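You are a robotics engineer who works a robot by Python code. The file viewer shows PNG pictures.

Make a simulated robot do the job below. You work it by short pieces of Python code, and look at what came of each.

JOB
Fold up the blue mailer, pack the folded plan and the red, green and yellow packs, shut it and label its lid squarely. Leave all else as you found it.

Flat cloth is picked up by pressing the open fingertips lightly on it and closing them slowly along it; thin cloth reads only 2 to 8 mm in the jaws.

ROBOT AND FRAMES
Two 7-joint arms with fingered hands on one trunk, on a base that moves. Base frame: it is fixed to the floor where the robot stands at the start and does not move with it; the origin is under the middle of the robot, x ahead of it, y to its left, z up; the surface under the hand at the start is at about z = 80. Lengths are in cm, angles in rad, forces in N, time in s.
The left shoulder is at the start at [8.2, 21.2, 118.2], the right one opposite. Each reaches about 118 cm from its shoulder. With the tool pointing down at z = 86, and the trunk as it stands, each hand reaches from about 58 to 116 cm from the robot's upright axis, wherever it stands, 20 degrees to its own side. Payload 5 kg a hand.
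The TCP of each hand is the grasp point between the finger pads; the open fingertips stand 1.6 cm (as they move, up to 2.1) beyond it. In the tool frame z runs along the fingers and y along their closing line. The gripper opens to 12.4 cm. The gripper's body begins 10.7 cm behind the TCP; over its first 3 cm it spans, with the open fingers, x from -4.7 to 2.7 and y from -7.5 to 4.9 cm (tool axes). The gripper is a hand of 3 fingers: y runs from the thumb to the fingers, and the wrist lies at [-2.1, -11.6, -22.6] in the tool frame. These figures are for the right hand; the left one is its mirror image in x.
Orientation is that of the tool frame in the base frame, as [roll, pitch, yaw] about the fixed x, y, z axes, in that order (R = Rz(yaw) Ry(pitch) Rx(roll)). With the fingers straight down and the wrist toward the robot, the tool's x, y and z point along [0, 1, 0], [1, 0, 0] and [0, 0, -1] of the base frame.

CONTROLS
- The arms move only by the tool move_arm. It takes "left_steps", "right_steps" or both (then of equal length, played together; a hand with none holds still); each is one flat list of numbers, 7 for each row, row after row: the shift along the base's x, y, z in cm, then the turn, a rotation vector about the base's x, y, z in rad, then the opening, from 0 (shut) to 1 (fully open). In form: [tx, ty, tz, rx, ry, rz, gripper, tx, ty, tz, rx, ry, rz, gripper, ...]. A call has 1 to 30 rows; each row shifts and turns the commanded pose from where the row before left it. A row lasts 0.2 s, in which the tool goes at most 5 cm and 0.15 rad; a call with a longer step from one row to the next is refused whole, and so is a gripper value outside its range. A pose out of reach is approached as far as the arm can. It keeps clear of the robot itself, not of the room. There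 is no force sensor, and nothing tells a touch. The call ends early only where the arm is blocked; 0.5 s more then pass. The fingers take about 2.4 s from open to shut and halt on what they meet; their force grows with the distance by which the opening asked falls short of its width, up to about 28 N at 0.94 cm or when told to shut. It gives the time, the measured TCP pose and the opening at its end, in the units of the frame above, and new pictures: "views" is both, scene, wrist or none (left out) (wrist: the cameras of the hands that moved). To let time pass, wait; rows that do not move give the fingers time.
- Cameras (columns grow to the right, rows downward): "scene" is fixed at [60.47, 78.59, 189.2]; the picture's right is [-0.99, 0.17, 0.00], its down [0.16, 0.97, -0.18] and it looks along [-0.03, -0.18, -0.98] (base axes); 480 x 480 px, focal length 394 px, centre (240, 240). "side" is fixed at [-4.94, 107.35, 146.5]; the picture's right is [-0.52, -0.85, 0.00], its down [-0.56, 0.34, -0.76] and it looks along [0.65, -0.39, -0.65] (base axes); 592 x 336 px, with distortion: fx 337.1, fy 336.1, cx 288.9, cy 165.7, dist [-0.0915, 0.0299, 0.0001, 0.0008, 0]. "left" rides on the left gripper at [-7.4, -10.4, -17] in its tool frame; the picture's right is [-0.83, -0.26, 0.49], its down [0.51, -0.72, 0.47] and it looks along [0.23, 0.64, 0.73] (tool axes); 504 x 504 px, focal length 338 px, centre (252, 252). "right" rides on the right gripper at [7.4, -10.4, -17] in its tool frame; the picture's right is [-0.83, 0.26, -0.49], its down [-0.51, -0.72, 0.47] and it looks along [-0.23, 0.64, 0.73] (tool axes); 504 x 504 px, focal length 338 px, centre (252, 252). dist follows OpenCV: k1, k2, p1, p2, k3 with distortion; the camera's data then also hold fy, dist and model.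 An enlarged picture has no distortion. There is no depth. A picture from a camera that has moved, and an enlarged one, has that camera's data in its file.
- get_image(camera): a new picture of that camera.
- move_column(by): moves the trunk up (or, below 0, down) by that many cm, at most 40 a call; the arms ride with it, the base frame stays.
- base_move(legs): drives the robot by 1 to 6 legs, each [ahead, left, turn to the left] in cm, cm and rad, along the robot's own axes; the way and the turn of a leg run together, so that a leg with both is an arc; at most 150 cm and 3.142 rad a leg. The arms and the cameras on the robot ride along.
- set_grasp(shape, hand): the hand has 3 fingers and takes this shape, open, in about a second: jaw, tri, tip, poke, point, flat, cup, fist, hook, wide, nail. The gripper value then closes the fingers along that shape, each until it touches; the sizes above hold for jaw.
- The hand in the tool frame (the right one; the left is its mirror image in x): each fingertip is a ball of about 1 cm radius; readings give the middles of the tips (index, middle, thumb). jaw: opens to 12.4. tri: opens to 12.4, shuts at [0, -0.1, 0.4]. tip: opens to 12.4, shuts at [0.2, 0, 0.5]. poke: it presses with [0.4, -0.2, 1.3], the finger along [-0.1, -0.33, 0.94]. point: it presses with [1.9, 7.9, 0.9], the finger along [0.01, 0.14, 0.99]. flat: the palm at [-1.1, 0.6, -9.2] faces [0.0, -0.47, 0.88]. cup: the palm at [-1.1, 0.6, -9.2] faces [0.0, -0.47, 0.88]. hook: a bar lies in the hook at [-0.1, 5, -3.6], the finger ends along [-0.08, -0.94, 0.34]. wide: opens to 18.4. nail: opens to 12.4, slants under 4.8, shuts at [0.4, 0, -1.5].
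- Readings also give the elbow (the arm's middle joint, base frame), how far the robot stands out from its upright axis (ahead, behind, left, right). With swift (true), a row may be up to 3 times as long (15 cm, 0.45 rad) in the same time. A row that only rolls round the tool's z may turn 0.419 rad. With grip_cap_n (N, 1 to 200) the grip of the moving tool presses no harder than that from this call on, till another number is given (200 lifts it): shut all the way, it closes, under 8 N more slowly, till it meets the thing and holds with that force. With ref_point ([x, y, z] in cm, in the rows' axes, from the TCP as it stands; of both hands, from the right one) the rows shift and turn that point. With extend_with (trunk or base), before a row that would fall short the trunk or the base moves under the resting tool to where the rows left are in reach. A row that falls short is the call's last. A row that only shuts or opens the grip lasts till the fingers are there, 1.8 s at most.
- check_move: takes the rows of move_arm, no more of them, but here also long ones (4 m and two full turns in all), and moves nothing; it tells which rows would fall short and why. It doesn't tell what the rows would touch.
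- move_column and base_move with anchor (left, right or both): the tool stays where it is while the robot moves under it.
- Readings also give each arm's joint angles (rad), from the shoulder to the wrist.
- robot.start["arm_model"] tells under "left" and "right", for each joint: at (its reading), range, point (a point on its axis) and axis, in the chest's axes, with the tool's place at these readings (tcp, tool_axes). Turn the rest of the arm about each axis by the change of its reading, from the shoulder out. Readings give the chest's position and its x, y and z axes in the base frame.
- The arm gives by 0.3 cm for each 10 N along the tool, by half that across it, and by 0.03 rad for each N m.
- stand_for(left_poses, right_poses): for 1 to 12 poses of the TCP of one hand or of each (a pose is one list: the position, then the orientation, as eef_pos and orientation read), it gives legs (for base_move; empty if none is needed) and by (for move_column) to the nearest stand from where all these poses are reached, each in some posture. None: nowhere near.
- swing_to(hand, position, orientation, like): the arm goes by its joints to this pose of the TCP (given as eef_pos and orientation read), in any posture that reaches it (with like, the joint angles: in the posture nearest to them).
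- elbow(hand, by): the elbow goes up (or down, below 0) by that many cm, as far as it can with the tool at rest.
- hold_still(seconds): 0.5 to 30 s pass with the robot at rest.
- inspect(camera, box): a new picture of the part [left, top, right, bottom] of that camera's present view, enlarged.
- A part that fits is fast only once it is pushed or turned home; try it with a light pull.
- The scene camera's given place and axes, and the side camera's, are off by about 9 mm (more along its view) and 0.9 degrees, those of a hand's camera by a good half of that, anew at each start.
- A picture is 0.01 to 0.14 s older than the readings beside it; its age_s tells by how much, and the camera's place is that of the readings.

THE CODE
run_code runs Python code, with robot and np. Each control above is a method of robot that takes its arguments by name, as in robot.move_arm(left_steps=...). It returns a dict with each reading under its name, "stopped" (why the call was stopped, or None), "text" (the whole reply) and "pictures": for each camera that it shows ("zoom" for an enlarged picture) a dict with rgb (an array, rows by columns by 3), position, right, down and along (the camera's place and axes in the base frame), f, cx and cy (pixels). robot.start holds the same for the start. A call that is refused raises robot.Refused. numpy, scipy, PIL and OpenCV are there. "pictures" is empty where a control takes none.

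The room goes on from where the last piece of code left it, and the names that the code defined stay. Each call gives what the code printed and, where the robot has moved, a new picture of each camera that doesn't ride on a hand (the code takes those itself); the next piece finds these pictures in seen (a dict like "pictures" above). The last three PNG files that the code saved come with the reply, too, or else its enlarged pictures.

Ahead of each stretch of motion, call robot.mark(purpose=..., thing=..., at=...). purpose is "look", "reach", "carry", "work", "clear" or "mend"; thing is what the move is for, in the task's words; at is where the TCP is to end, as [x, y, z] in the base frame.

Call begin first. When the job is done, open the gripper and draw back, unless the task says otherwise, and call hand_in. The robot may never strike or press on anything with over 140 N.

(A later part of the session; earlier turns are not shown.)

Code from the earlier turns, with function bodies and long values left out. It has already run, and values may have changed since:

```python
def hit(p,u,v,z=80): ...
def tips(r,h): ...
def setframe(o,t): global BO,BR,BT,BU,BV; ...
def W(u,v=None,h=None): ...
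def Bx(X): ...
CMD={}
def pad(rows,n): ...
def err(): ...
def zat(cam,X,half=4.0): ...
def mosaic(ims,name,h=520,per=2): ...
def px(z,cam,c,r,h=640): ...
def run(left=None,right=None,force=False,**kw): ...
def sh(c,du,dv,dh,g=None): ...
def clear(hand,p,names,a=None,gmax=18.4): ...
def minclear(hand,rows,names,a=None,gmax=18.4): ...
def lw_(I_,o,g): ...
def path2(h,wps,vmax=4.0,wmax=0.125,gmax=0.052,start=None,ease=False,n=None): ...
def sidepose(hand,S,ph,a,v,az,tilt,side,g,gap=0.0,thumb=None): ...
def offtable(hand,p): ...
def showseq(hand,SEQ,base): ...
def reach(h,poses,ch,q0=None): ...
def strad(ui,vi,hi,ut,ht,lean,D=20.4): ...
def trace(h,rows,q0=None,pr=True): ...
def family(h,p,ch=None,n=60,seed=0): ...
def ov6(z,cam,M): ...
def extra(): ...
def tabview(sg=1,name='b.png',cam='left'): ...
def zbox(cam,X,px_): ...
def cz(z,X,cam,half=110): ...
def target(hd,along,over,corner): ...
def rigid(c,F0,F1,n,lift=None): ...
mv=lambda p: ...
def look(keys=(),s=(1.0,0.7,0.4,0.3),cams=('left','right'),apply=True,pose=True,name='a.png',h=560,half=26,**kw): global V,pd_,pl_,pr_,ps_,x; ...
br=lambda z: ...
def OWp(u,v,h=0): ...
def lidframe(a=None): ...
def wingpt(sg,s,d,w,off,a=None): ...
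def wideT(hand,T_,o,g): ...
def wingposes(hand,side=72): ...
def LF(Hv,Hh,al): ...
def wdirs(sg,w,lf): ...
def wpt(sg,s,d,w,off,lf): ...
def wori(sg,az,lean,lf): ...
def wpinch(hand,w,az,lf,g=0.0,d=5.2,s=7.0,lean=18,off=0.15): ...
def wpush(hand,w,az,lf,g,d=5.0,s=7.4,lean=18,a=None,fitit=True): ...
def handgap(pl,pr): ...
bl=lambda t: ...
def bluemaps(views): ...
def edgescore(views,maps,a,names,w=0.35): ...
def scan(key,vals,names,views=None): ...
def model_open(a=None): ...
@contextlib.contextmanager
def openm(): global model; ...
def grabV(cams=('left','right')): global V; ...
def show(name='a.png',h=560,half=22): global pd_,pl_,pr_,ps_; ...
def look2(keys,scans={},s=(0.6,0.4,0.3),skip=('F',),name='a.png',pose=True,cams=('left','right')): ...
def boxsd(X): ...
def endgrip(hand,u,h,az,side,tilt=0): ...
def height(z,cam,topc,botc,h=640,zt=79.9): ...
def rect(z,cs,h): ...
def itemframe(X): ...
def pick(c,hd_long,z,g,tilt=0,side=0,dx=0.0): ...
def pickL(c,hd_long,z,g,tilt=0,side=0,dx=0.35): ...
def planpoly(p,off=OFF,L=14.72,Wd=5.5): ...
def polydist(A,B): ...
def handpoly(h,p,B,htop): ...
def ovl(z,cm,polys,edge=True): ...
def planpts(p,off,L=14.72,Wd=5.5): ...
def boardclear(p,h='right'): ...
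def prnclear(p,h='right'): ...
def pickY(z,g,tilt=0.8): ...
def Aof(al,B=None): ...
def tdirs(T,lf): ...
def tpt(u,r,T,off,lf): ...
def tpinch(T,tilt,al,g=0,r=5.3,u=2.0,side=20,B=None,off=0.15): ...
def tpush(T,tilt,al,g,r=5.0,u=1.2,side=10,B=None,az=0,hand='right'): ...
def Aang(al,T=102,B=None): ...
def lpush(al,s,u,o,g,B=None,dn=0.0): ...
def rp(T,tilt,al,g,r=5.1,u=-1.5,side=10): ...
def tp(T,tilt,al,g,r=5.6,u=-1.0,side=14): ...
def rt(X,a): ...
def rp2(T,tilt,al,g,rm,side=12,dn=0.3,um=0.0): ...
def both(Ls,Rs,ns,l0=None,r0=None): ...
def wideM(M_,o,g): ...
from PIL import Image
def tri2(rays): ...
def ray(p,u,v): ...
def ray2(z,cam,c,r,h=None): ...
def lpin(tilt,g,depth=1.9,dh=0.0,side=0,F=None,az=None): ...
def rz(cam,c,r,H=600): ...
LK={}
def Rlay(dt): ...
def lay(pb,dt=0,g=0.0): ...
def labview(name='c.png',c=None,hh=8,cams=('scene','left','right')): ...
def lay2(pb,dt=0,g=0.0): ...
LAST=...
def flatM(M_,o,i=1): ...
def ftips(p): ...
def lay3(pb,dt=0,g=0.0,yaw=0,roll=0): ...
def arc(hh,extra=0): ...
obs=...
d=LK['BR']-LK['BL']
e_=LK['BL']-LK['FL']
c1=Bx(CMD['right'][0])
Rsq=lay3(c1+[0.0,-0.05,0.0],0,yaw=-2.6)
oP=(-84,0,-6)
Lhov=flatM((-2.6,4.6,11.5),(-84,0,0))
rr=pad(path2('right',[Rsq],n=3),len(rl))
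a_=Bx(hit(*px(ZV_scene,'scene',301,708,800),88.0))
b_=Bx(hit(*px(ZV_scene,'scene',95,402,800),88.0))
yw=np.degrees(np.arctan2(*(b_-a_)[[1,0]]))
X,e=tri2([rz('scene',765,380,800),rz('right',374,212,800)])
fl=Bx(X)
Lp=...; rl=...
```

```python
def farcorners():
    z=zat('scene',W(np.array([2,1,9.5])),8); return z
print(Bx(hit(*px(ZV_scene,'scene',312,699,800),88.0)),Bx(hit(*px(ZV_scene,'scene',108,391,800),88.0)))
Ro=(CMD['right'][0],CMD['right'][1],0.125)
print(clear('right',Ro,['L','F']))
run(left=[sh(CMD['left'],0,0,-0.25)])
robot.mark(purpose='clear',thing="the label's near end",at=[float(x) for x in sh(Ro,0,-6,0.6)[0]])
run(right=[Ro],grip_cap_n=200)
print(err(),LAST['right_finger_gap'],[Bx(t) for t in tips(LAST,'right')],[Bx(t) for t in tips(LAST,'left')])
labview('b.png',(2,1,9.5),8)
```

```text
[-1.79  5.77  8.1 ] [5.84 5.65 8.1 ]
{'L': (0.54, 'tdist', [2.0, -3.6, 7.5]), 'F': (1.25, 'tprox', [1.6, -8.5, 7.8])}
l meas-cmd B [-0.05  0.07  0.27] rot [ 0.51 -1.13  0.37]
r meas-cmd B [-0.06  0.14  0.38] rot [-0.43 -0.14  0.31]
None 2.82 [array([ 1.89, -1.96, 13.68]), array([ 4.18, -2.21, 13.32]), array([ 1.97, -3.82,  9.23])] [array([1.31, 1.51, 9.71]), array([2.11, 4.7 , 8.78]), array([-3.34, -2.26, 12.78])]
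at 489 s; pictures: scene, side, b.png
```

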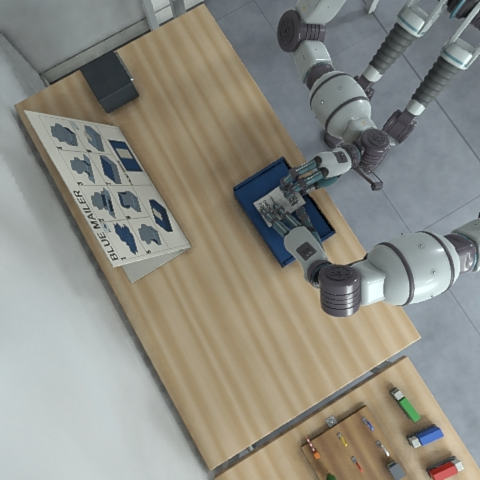

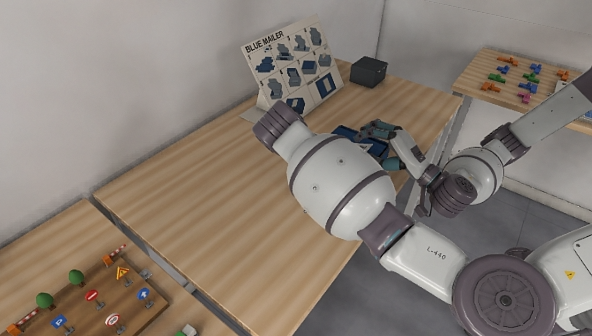

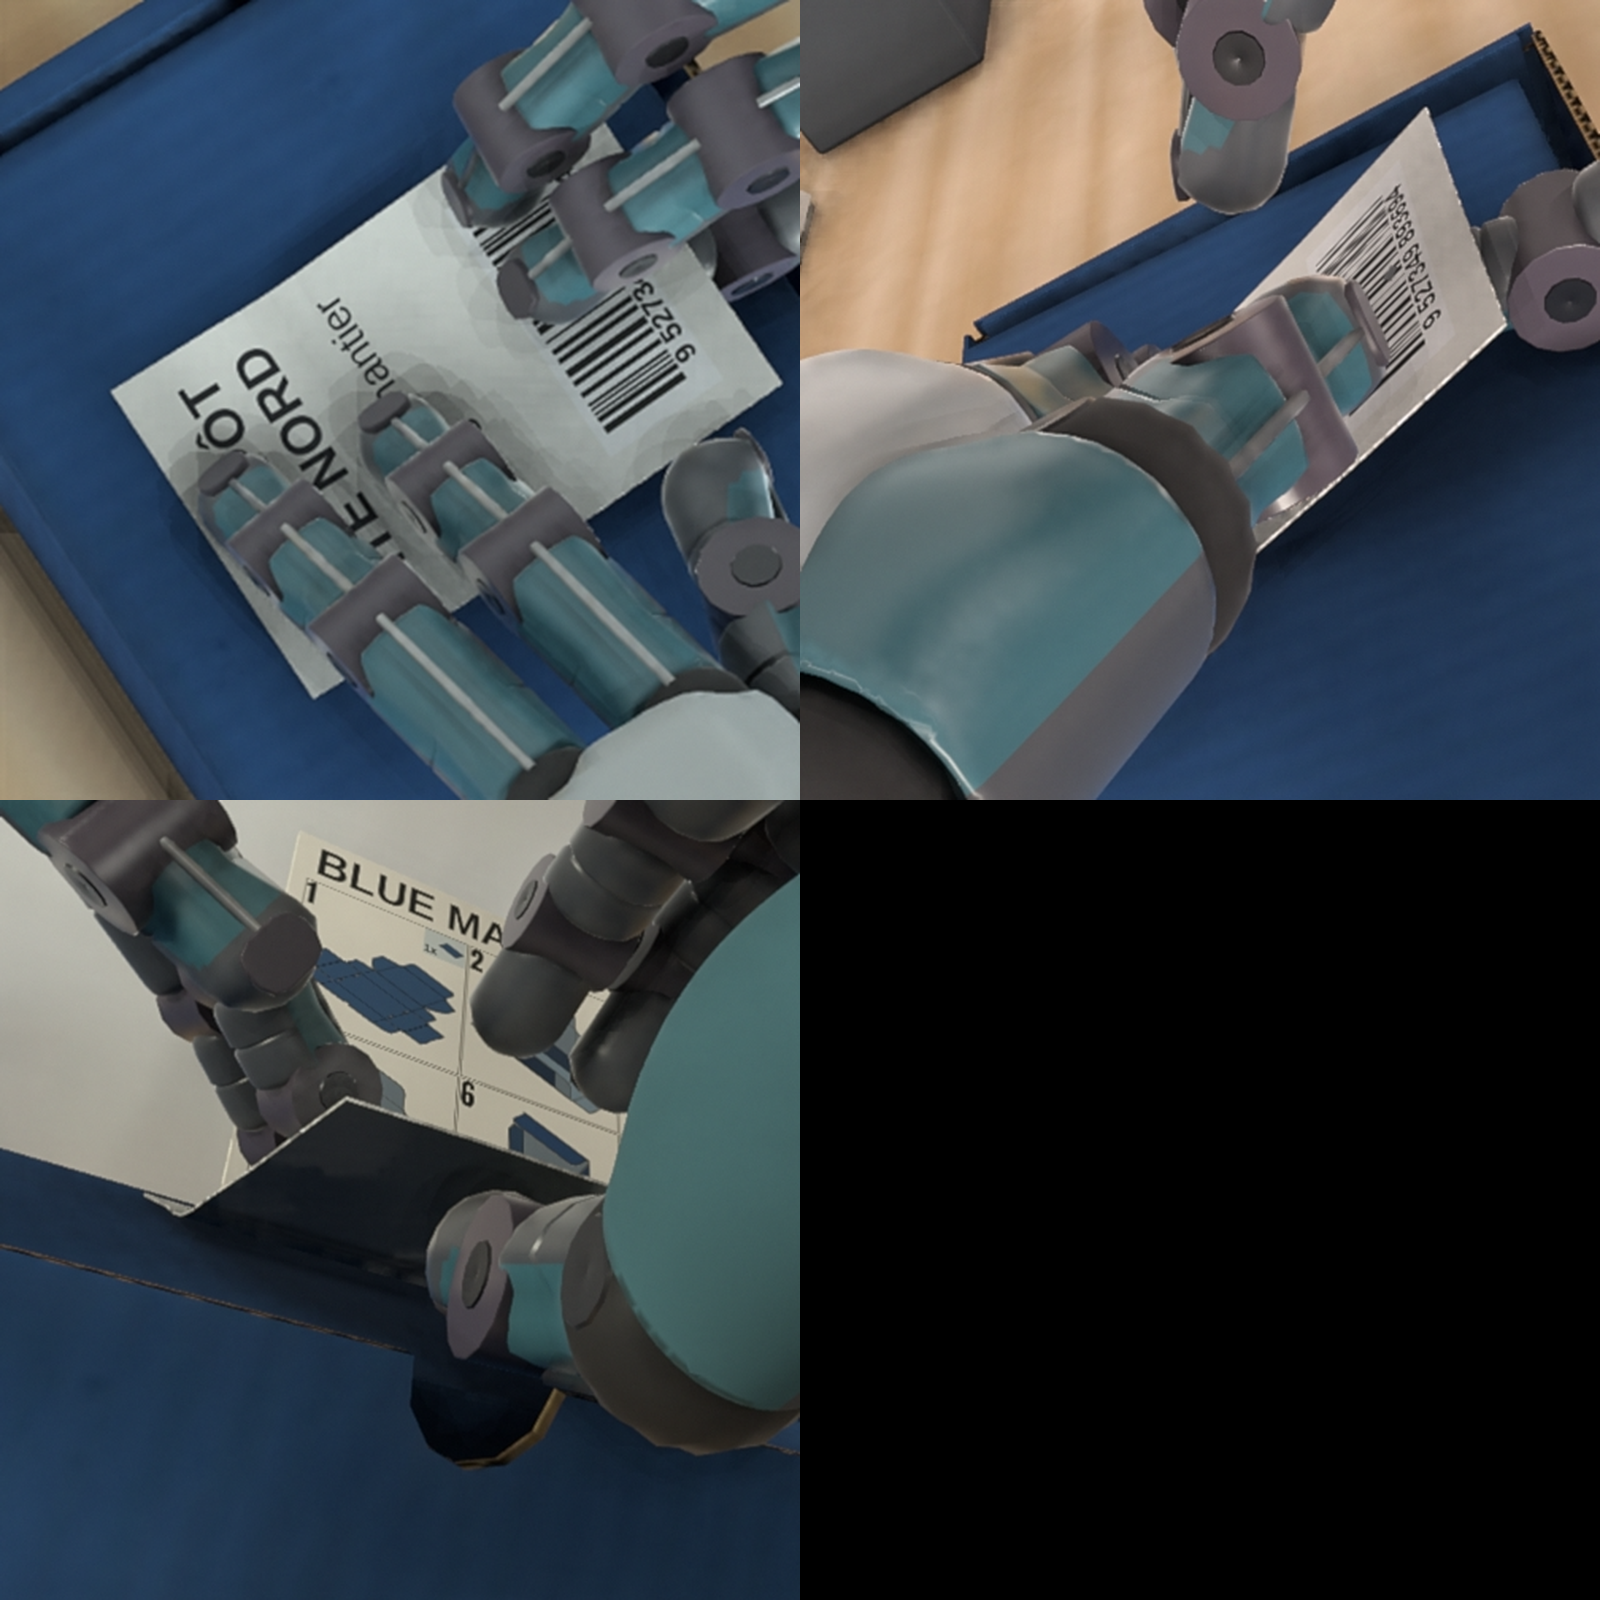

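```python
def labBR():
    z=zat('scene',W(np.array([5.8,5.7,8.1])),2.5); g=z['rgb'].astype(float); m=(g[...,0]>110)&(g[...,2]-g[...,0]<35)
    ys,xs=np.nonzero(m); pts=np.array([Bx(hit(*px(z,'scene',x_,y_,480),88.0)) for x_,y_ in zip(xs[::25],ys[::25])])
    pts=pts[pts[:,1]<7.6]
    return np.percentile(pts[:,0],99.5).round(2),np.percentile(pts[:,1],99.5).round(2)
b0=labBR(); print(b0)
Ro=CMD['right']
run(right=[sh(Ro,0,-0.3,0.55),sh(Ro,0,-1.2,0.85)])
b1=labBR(); print(b1,err(),[Bx(t) for t in tips(LAST,'right')])
if abs(b1[1]-b0[1])<0.12:
    run(right=[sh(Ro,0,-2.4,0.95),sh(Ro,0,-4.0,1.05),sh(Ro,0,-5.8,1.1),sh(Ro,0,-7.4,1.0)])
    print(labBR(),err(),[Bx(t) for t in tips(LAST,'right')])
labview('b.png',(2,-1,8.5),9)
```

```text
(5.79, 5.64)
l meas-cmd B [-0.12  0.06  0.27] rot [ 0.63 -1.17  0.15]
r meas-cmd B [-0.23  0.15  0.11] rot [-0.16 -0.24  0.21]
(5.7, 4.78) None [array([ 1.72, -3.16, 14.27]), array([ 4.01, -3.41, 13.91]), array([ 1.66, -4.75,  9.69])]
at 490 s; pictures: scene, side, b.png
```

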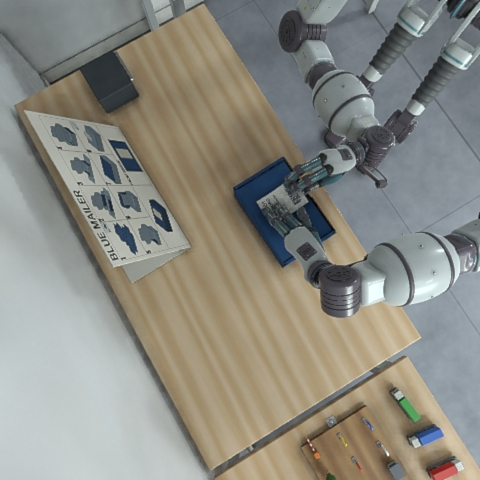

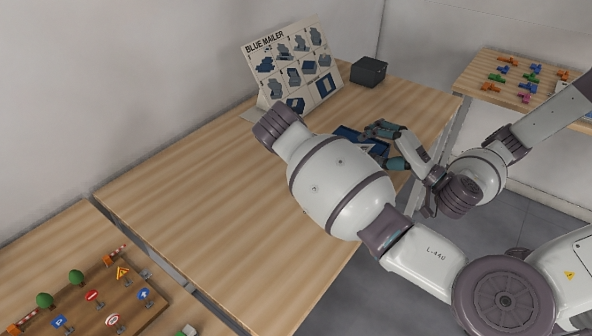

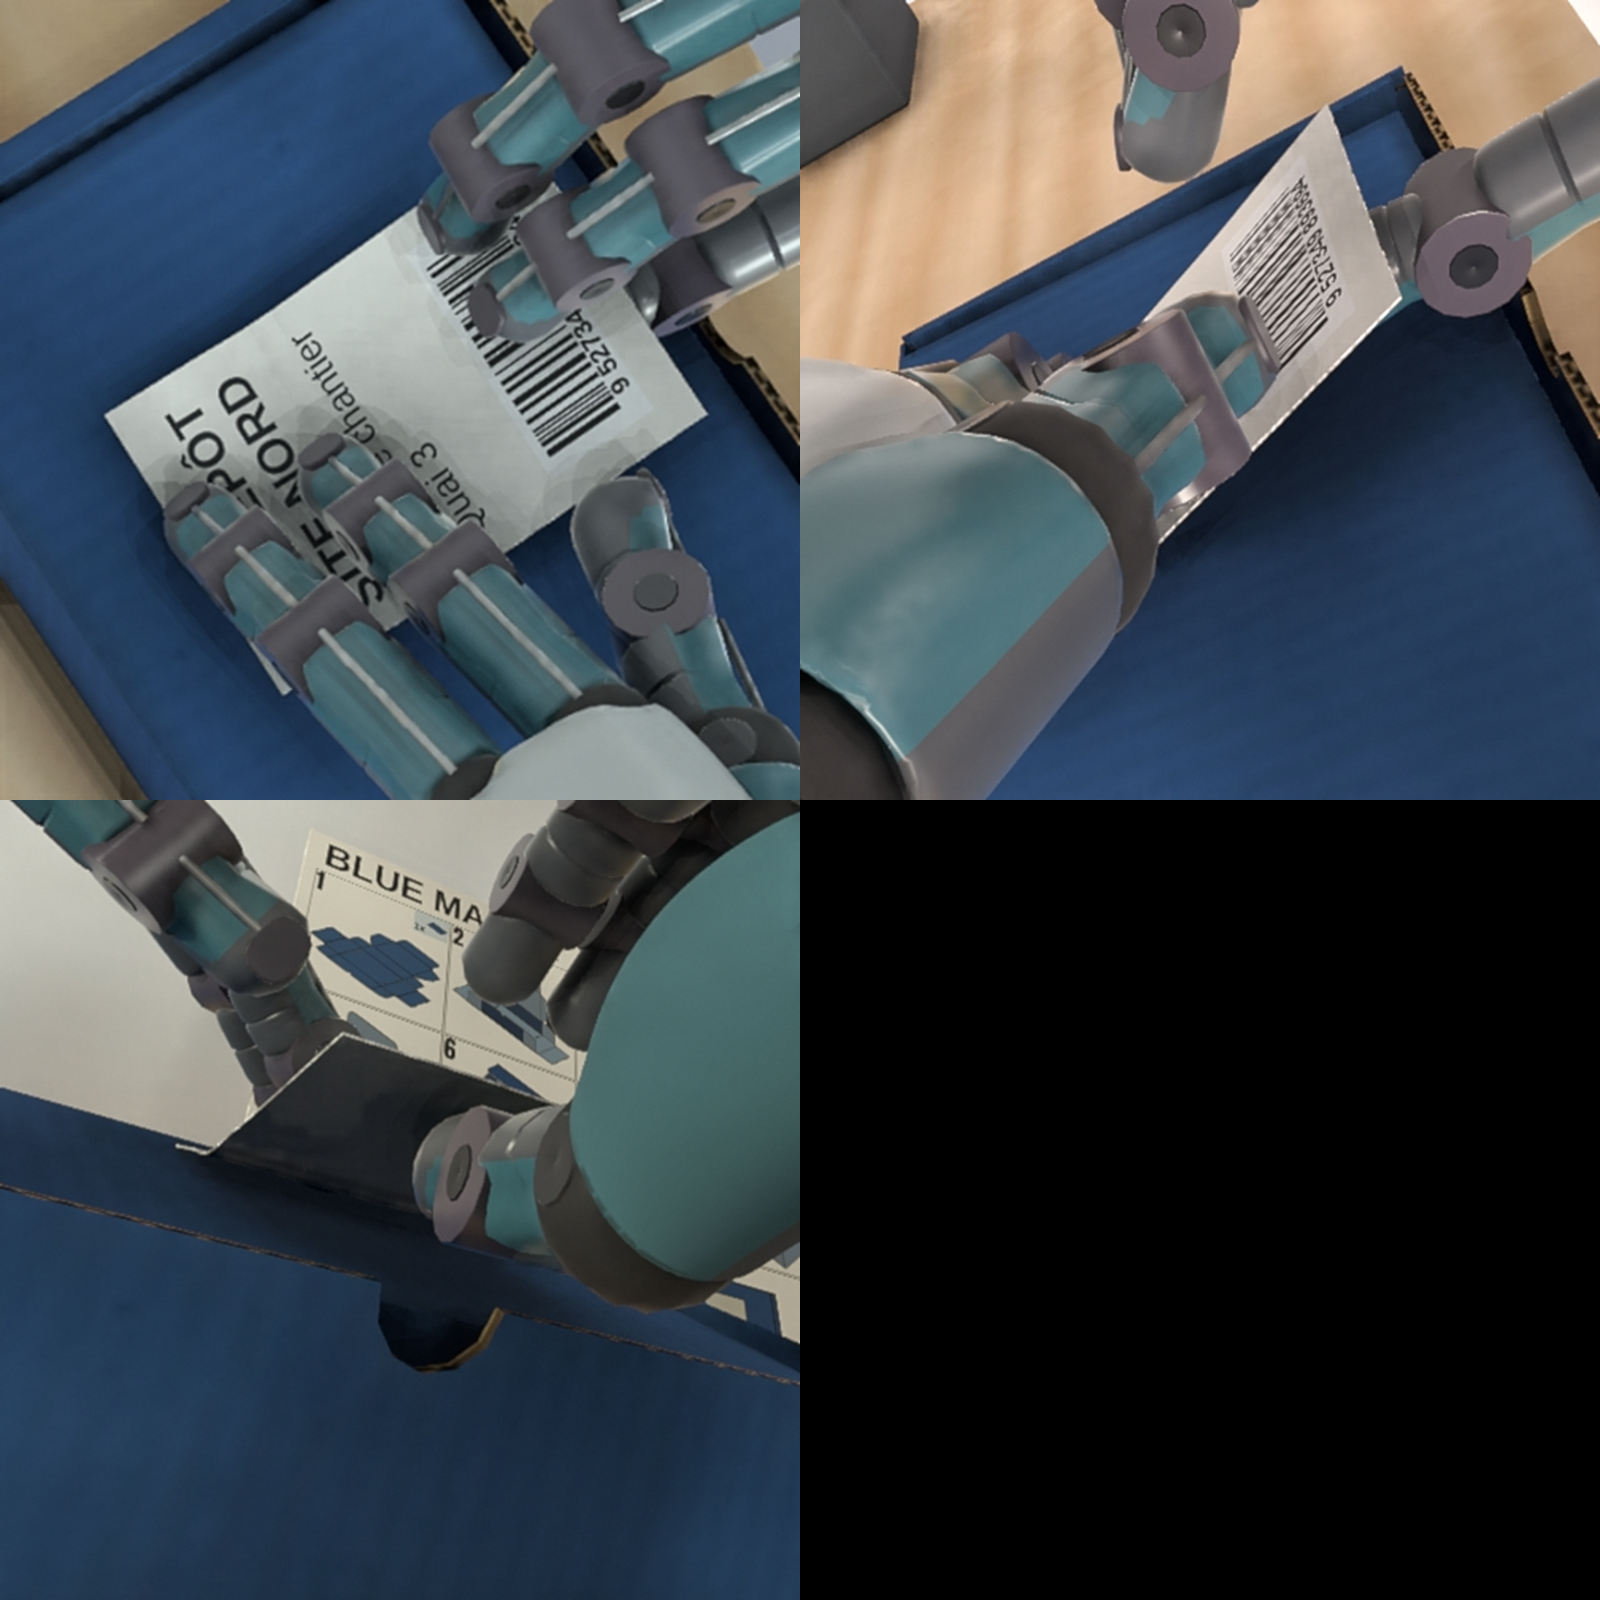

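```python
ims=[]
for cam,X,h in [('right',(0.5,-4.8,10.2),3.0),('left',(1.0,-5.2,10.3),3.0),('right',(-1.8,2.5,8.4),2.5),('side',(2,0,9),7)]:
    z=zat(cam,W(np.array(X)),h); ims.append(z['rgb'] if cam!='right' else br(z)); globals()['ZQ%d'%len(ims)]=z
mosaic(ims,'c.png',750,2)
obs={'BL':[('scene',281,696),('right',176,346)],'FL':[('scene',708,413),('left',601,298),('right',343,233)]}
for k,o in obs.items():
    X,e=tri2([rz(*a,800) for a in o]); LK[k]=Bx(X); print(k,Bx(X),e)
print(Bx(hit(*px(ZV_scene,'scene',104,415,800),88.0)),[Bx(t) for t in tips(LAST,'right')],[Bx(t) for t in tips(LAST,'left')])
```

```text
BL [-1.9   5.03  8.03] [0.0, 0.0]
FL [-2.28 -5.76 11.41] [0.05, 0.06, 0.07]
[5.73 4.74 8.1 ] [array([ 1.72, -3.16, 14.27]), array([ 4.01, -3.41, 13.91]), array([ 1.66, -4.75,  9.69])] [array([1.24, 1.44, 9.72]), array([1.98, 4.43, 8.72]), array([-3.41, -2.41, 12.86])]
at 490 s; pictures: none, as the robot has not moved
```

```python
mosaic(ims[:3],'d.png',620,3)
print([i.shape for i in ims])
```

```text
[(504, 504, 3), (504, 504, 3), (504, 504, 3), (335, 592, 3)]
at 490 s; pictures: d.png
```

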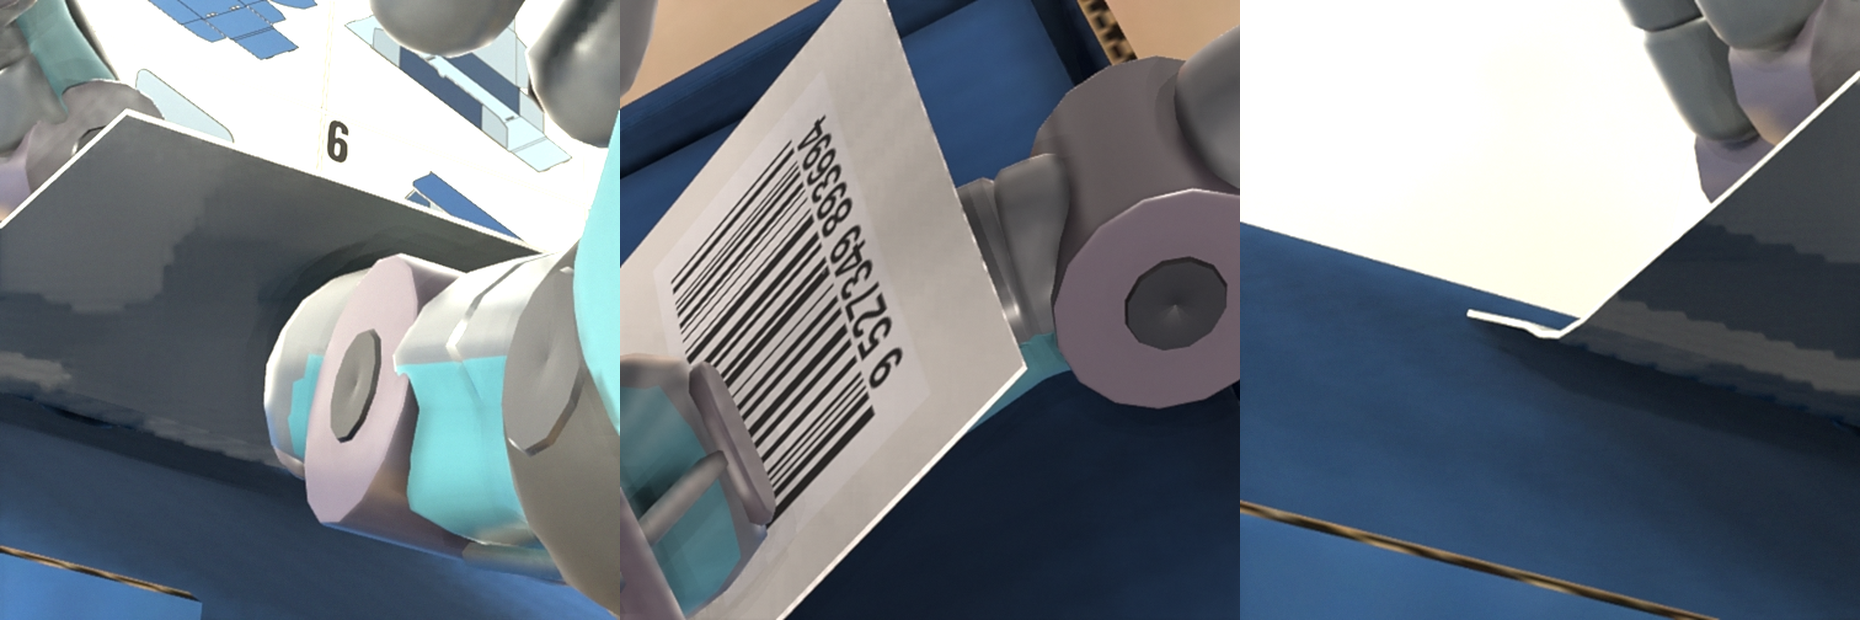

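```python
robot.mark(purpose='mend',thing='the label: take it again and bring it back to its place',at=[float(x) for x in sh(CMD['right'],0,1.5,0)[0]])
Rg=(CMD['right'][0],CMD['right'][1],0.0)
run(right=[Rg],grip_cap_n=6)
print(err(),LAST['right_finger_gap'],LAST['right_fingertips'],labBR())
Rh2=BR.T@CMD['right'][1]; c1=Bx(CMD['right'][0]); print(c1)
Lup=flatM((-0.8,4.3,11.6),(-84,0,-4))
rl=[sh(CMD['left'],0,0,0.9),sh(CMD['left'],-0.8,0,2.2),Lup,Lup]
rr=[CMD['right'],lay3(c1+[0.05,0.4,0.1],-1,yaw=0.4),lay3(c1+[0.1,0.9,0.1],-2,yaw=1.0),lay3(c1+[0.15,1.35,0.0],-3,yaw=1.5)]
run(left=rl,right=rr)
print(err(),LAST['right_finger_gap'],[Bx(t) for t in tips(LAST,'right')])
labview('b.png',(2,1,9.5),8)
```

```text
l meas-cmd B [-0.17  0.04  0.23] rot [ 0.52 -1.24  0.1 ]
r meas-cmd B [-0.44 -0.01  0.11] rot [-0.16 -0.24  0.33]
None 0.0 [[0.79, 0.6, 0.66], [-1.6, 0.73, 0.41], [-0.02, -1.13, 0.36]] (5.68, 4.88)
[ 2.35 -4.49 12.25]
l meas-cmd B [-0.26  0.06 -0.07] rot [-0.11  0.37  0.23]
r meas-cmd B [-0.13  0.01  0.13] rot [-0.03  0.15 -0.04]
None 0.0 [array([ 1.62, -2.41, 12.74]), array([ 3.94, -2.65, 12.47]), array([ 2.15, -3.27, 11.2 ])]
at 493 s; pictures: scene, side, b.png
```

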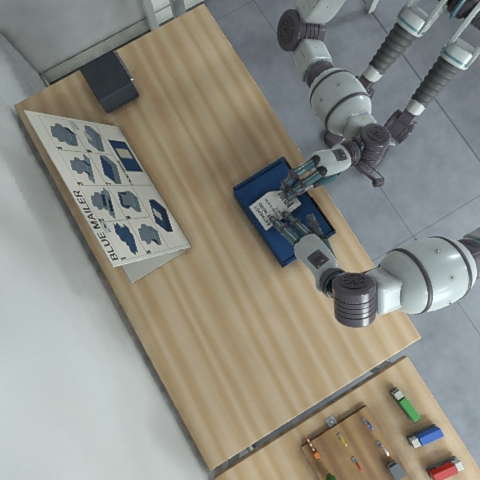

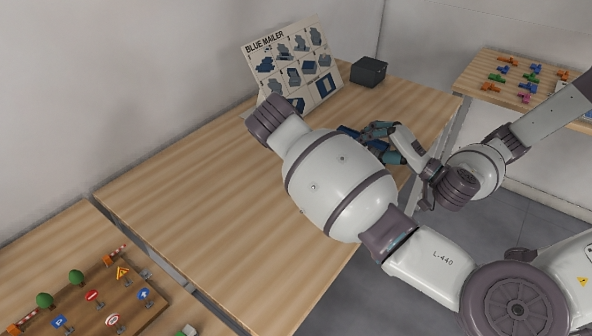

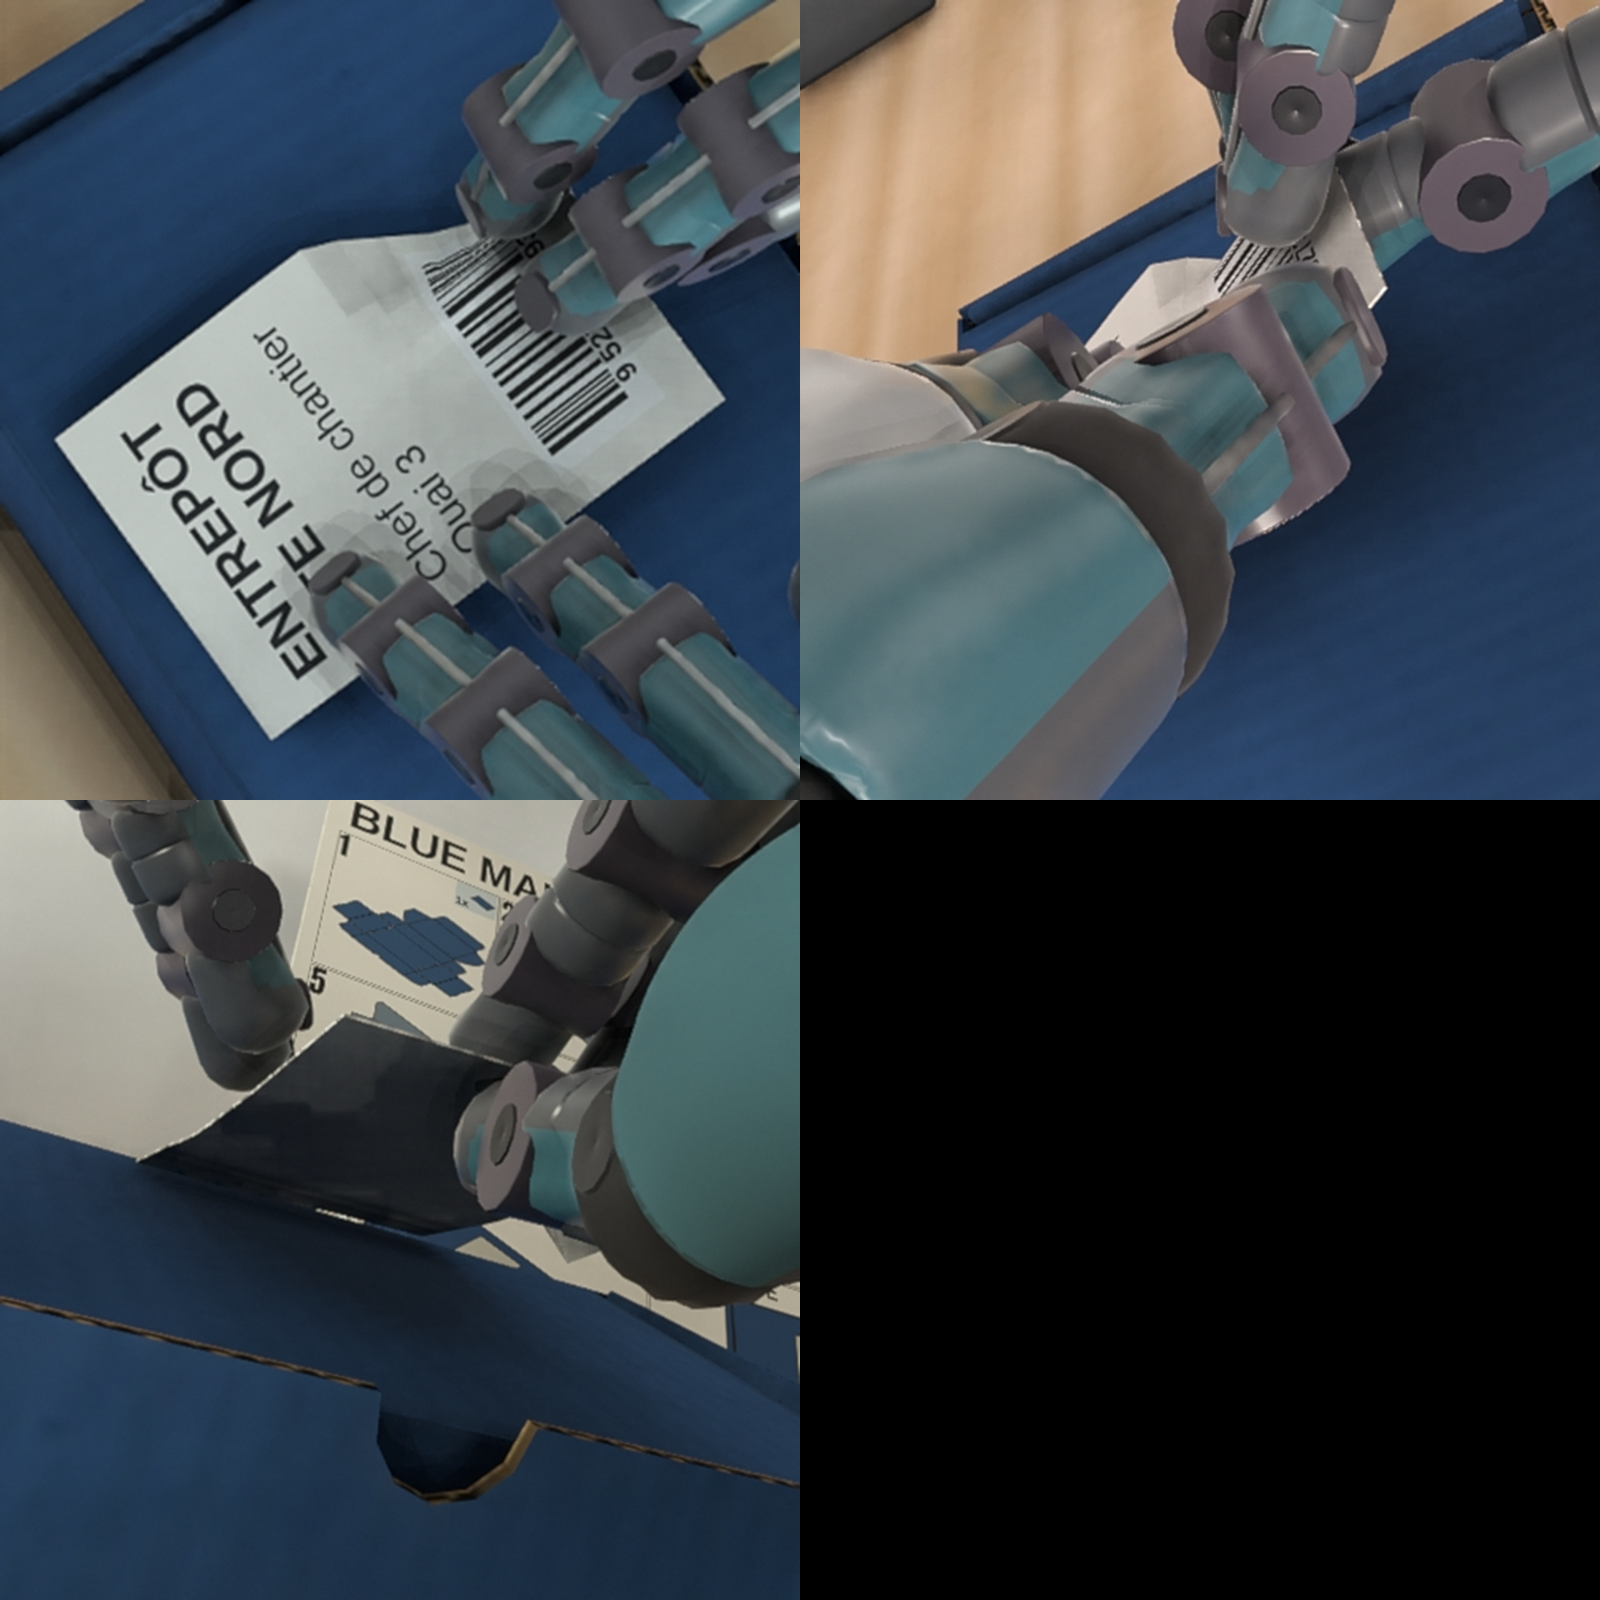

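```python
obs={'BL':[('scene',271,741),('right',136,360)],'BR':[('scene',54,438),('right',428,434)],'FL':[('scene',725,399),('left',587,292),('right',347,213)]}
c1=Bx(CMD['right'][0]); print(c1)
for k,o in obs.items():
    X,e=tri2([rz(*a,800) for a in o]); LK[k]=Bx(X); print(k,Bx(X),e,Bx(X)-c1)
a_=Bx(hit(*px(ZV_scene,'scene',271,741,800),88.0)); b_=Bx(hit(*px(ZV_scene,'scene',54,438,800),88.0)); print(a_,b_,np.degrees(np.arctan2(*(b_-a_)[[1,0]])))
e_=LK['BL']-LK['FL']; print(np.linalg.norm(e_),'side yaw',np.degrees(np.arctan2(-e_[0],e_[1])))
zb=zat('scene',W(np.array([0,0,8.])),15)
Image.fromarray(br(zb)).resize((1200,1200),Image.BICUBIC).save('c.png')
print((BR.T@CMD['right'][1])[:,2])
```

```text
[ 2.5  -3.14 12.25]
BL [-2.07  6.97  8.26] [0.0, 0.0] [-4.57 10.11 -3.99]
BR [5.58 7.16 8.48] [0.03, 0.03] [ 3.08 10.3  -3.77]
FL [-1.86 -3.63 12.36] [0.02, 0.02, 0.01] [-4.37 -0.49  0.11]
[-2.05  6.95  8.1 ] [5.63 7.12 8.1 ] 1.2776088745998924
11.365130479476992 side yaw 1.1147000530315785
[ 0.04  0.92 -0.39]
at 493 s; pictures: c.png
```

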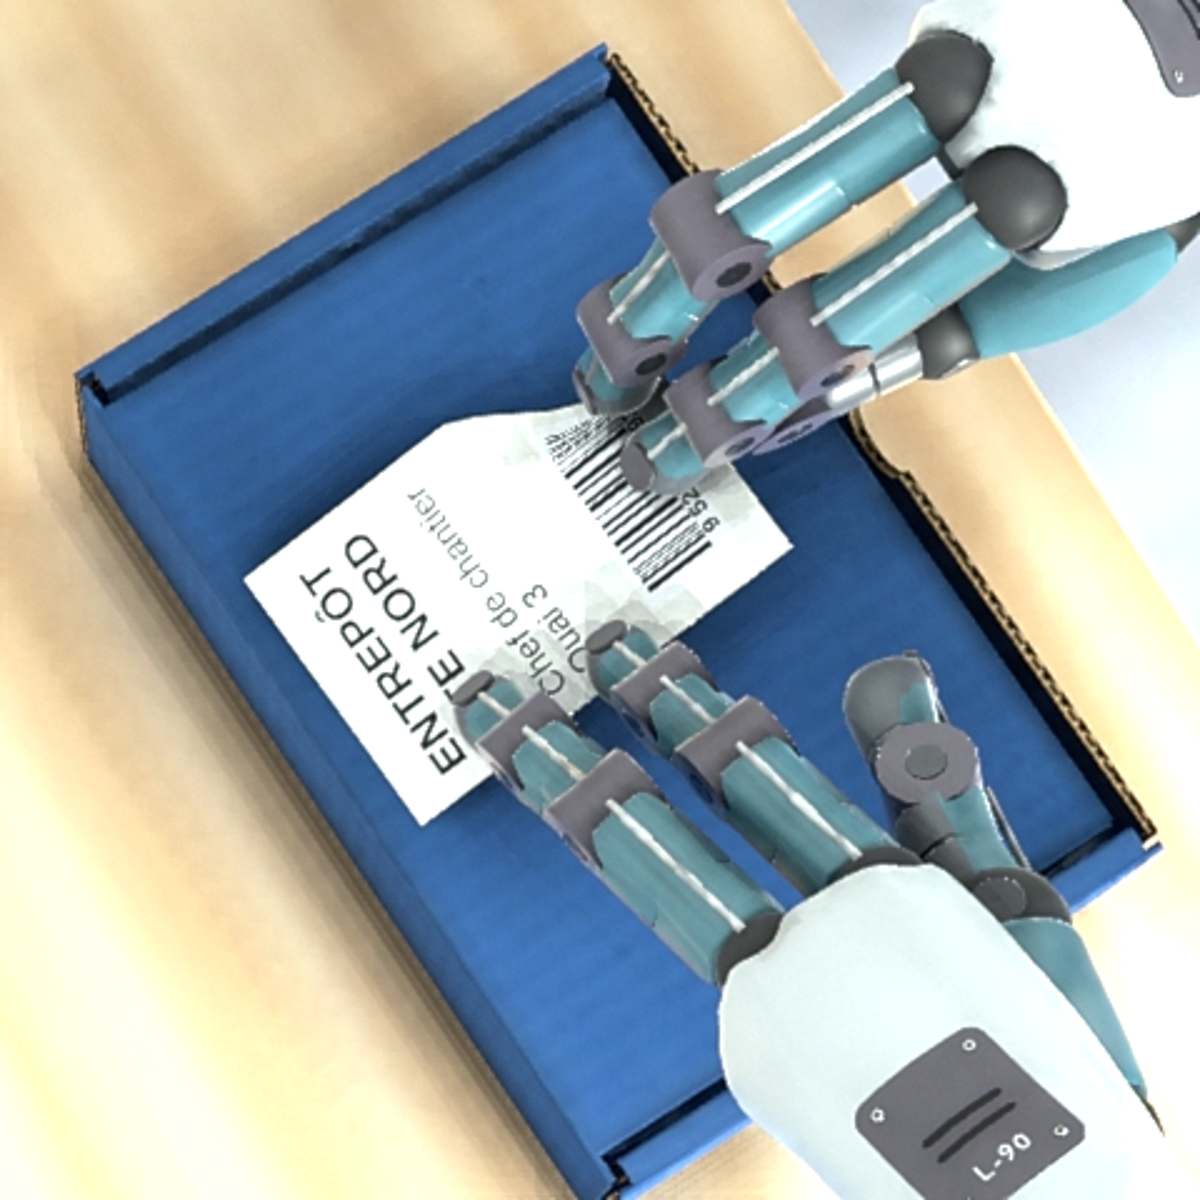

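```python
for nm,c_,r_,h_ in [('back wall R',77,394,8.0),('back wall L',607,1184,8.0),('lid FR',608,96,7.7),('lid FL',1112,823,7.7),('side BR',74,375,8.05),('side FR',603,42,8.05),('side FL',1162,846,8.05)]: print(nm,Bx(hit(*px(zb,'scene',c_,r_,1200),79.9+h_)))
Rh2=BR.T@CMD['right'][1]
rows=[lay3((2.47,-3.7,12.2),0,yaw=-0.9),lay3((2.43,-4.25,12.0),0,yaw=-1.8),lay3((2.4,-4.6,11.6),0,yaw=-1.8),lay3((2.4,-4.7,11.15),0,yaw=-1.8),lay3((2.4,-4.7,10.7),0,yaw=-1.8)]
print(clear('right',rows[-1],['L','F']))
run(right=rows)
print(err(),LAST['right_finger_gap'],[Bx(t) for t in tips(LAST,'right')])
labview('b.png',(2,0,9),8)
```

```text
back wall R [11.98  7.97  8.  ]
back wall L [-11.95   8.13   8.  ]
lid FR [11.1  -7.72  7.7 ]
lid FL [-11.44  -7.44   7.7 ]
side BR [12.42  7.77  8.05]
side FR [12.28 -8.33  8.05]
side FL [-12.6   -8.03   8.05]
{'L': (0.94, 'tdist', [2.2, -4.6, 7.5]), 'F': (1.19, 'tprox', [1.9, -8.5, 7.8])}
l meas-cmd B [-0.25  0.06 -0.08] rot [-0.11  0.42  0.34]
r meas-cmd B [-0.32 -0.12  0.18] rot [-0.08  0.1  -0.07]
None 0.0 [array([ 1.34, -4.07, 11.23]), array([ 3.79, -4.33, 10.94]), array([ 1.8 , -4.82,  9.78])]
at 494 s; pictures: scene, side, b.png
```

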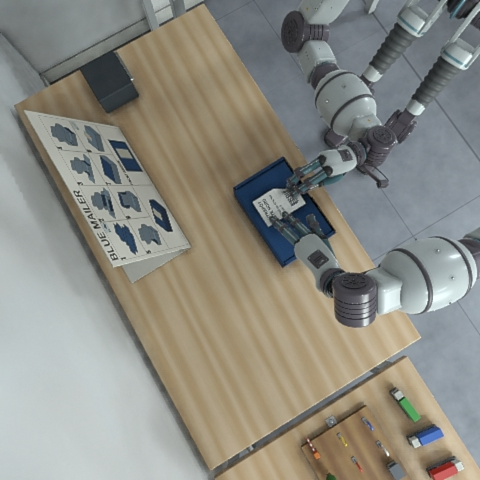

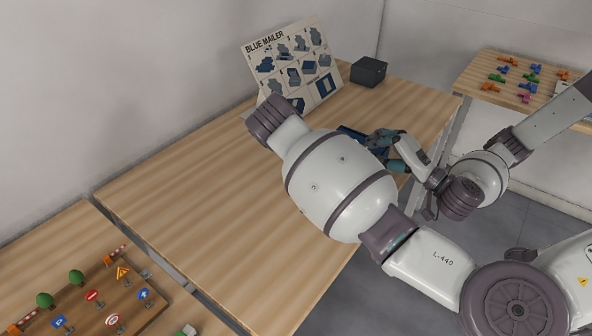

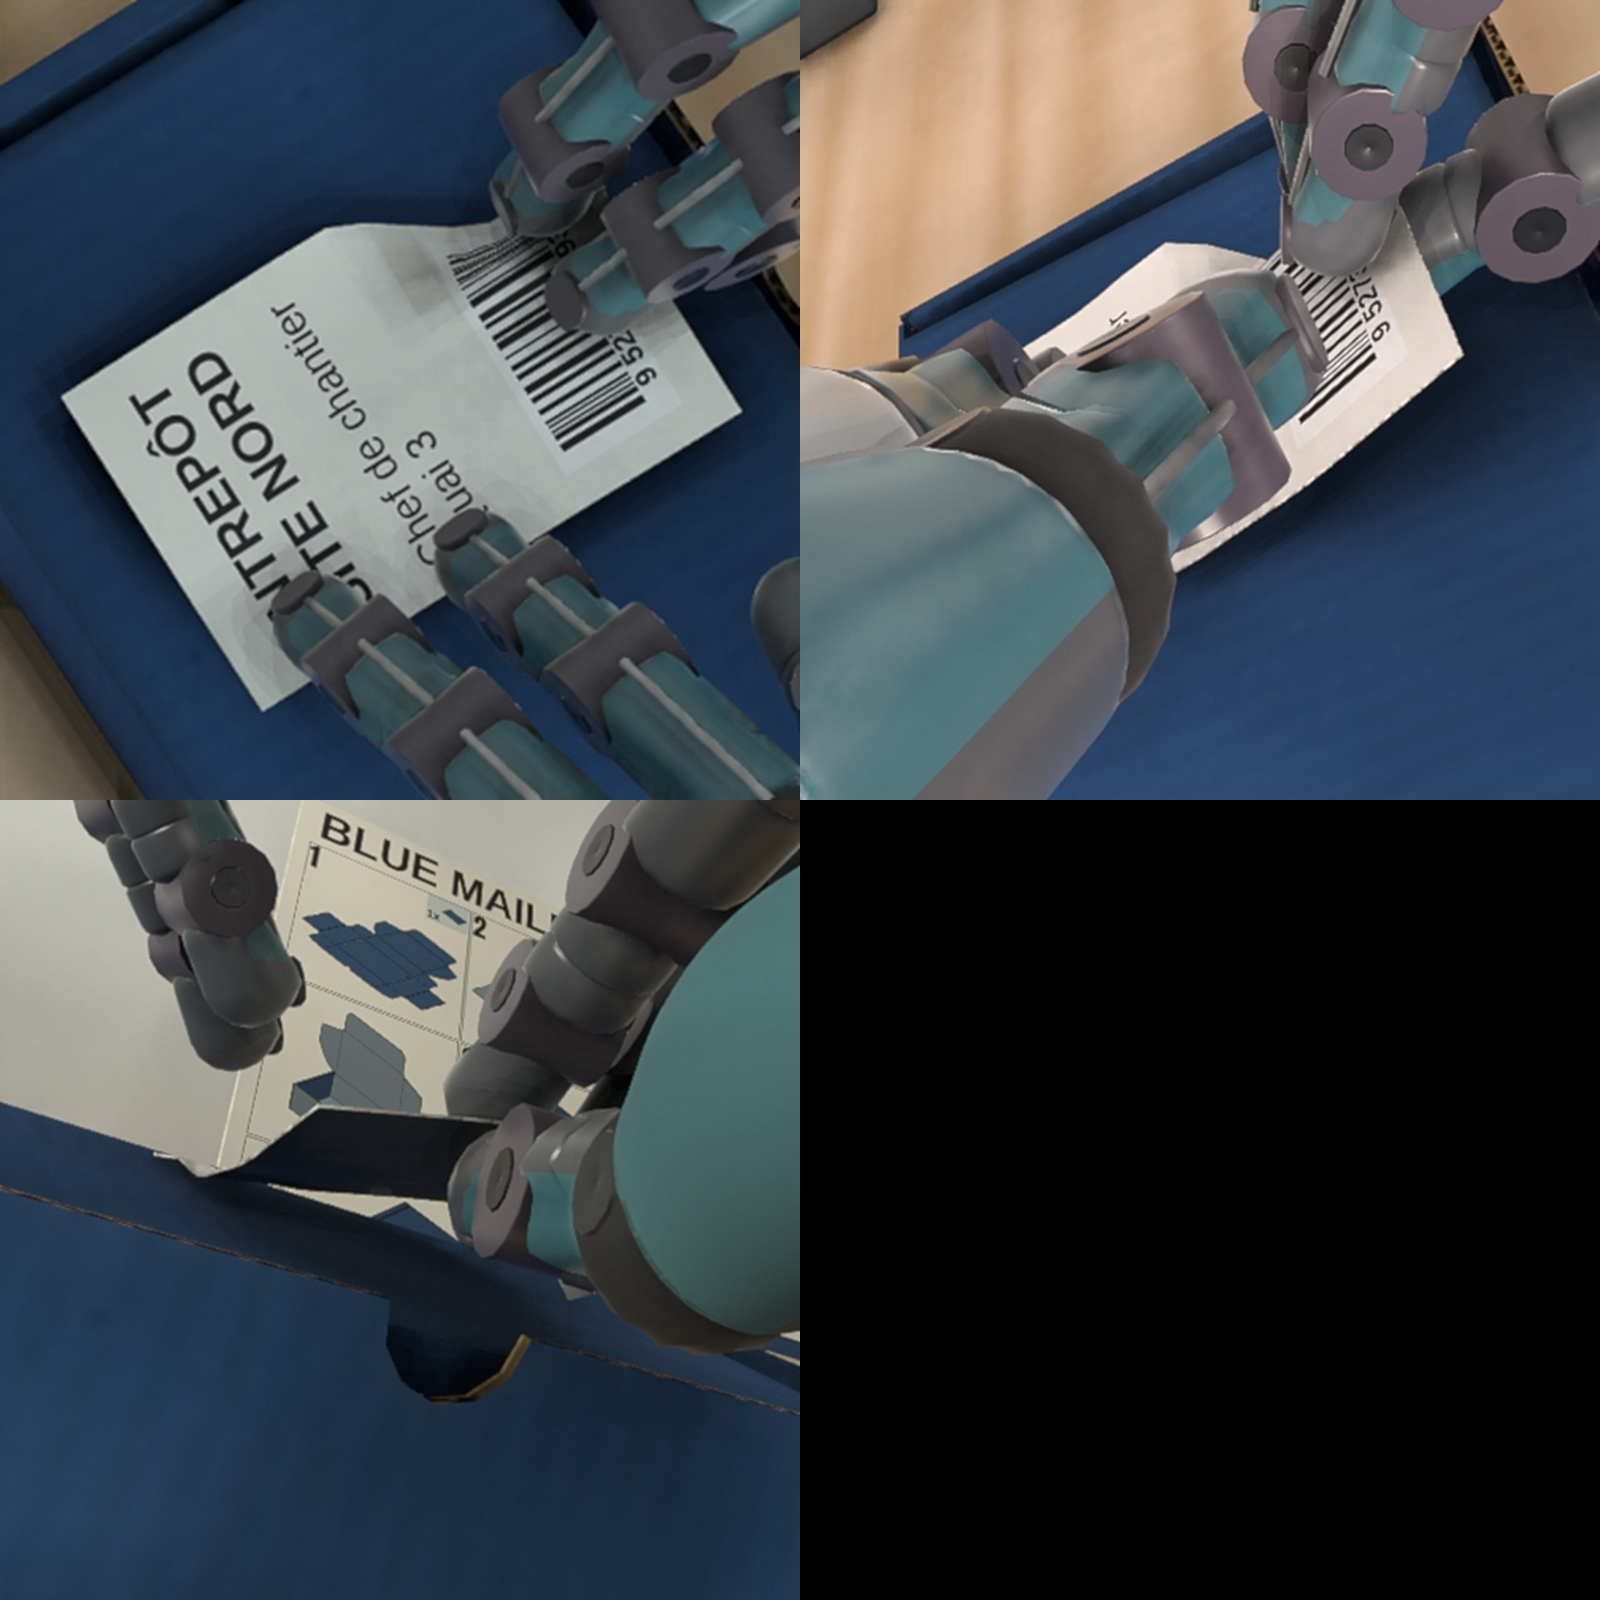

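```python
obs={'BL':[('scene',261,712),('right',154,353)],'FL':[('scene',743,411),('left',664,355),('right',318,305)],'hingeR':[('scene',328,228),('left',365,243)]}
c1=Bx(CMD['right'][0]); print(c1)
for k,o in obs.items():
    X,e=tri2([rz(*a,800) for a in o]); LK[k]=Bx(X); print(k,Bx(X),e,Bx(X)-c1)
for h_ in (8.1,8.6,9.1): print(Bx(hit(*px(ZV_scene,'scene',60,397,800),79.9+h_)))
ims=[]
for cam,X,h in [('right',(1.5,-3,9.5),4.5),('left',(2.0,-3.2,10),4.0)]:
    z=zat(cam,W(np.array(X)),h); ims.append(z['rgb'] if cam!='right' else br(z)); globals()['ZQ%d'%len(ims)]=z
mosaic(ims,'d.png',850,2)
print(LAST['right_fingertips'])
```

```text
[ 2.4 -4.7 10.7]
BL [-1.59  5.93  8.19] [0.04, 0.04] [-3.99 10.63 -2.51]
FL [-2.1  -5.18 10.2 ] [0.06, 0.08, 0.11] [-4.5  -0.48 -0.5 ]
hingeR [ 5.64 -0.42 10.31] [0.01, 0.01] [ 3.24  4.28 -0.39]
[6.18 5.66 8.1 ]
[6.08 5.73 8.6 ]
[5.97 5.81 9.1 ]
[[0.88, 0.46, 0.49], [-1.6, 0.57, 0.55], [0.11, -1.05, 0.41]]
at 494 s; pictures: d.png
```

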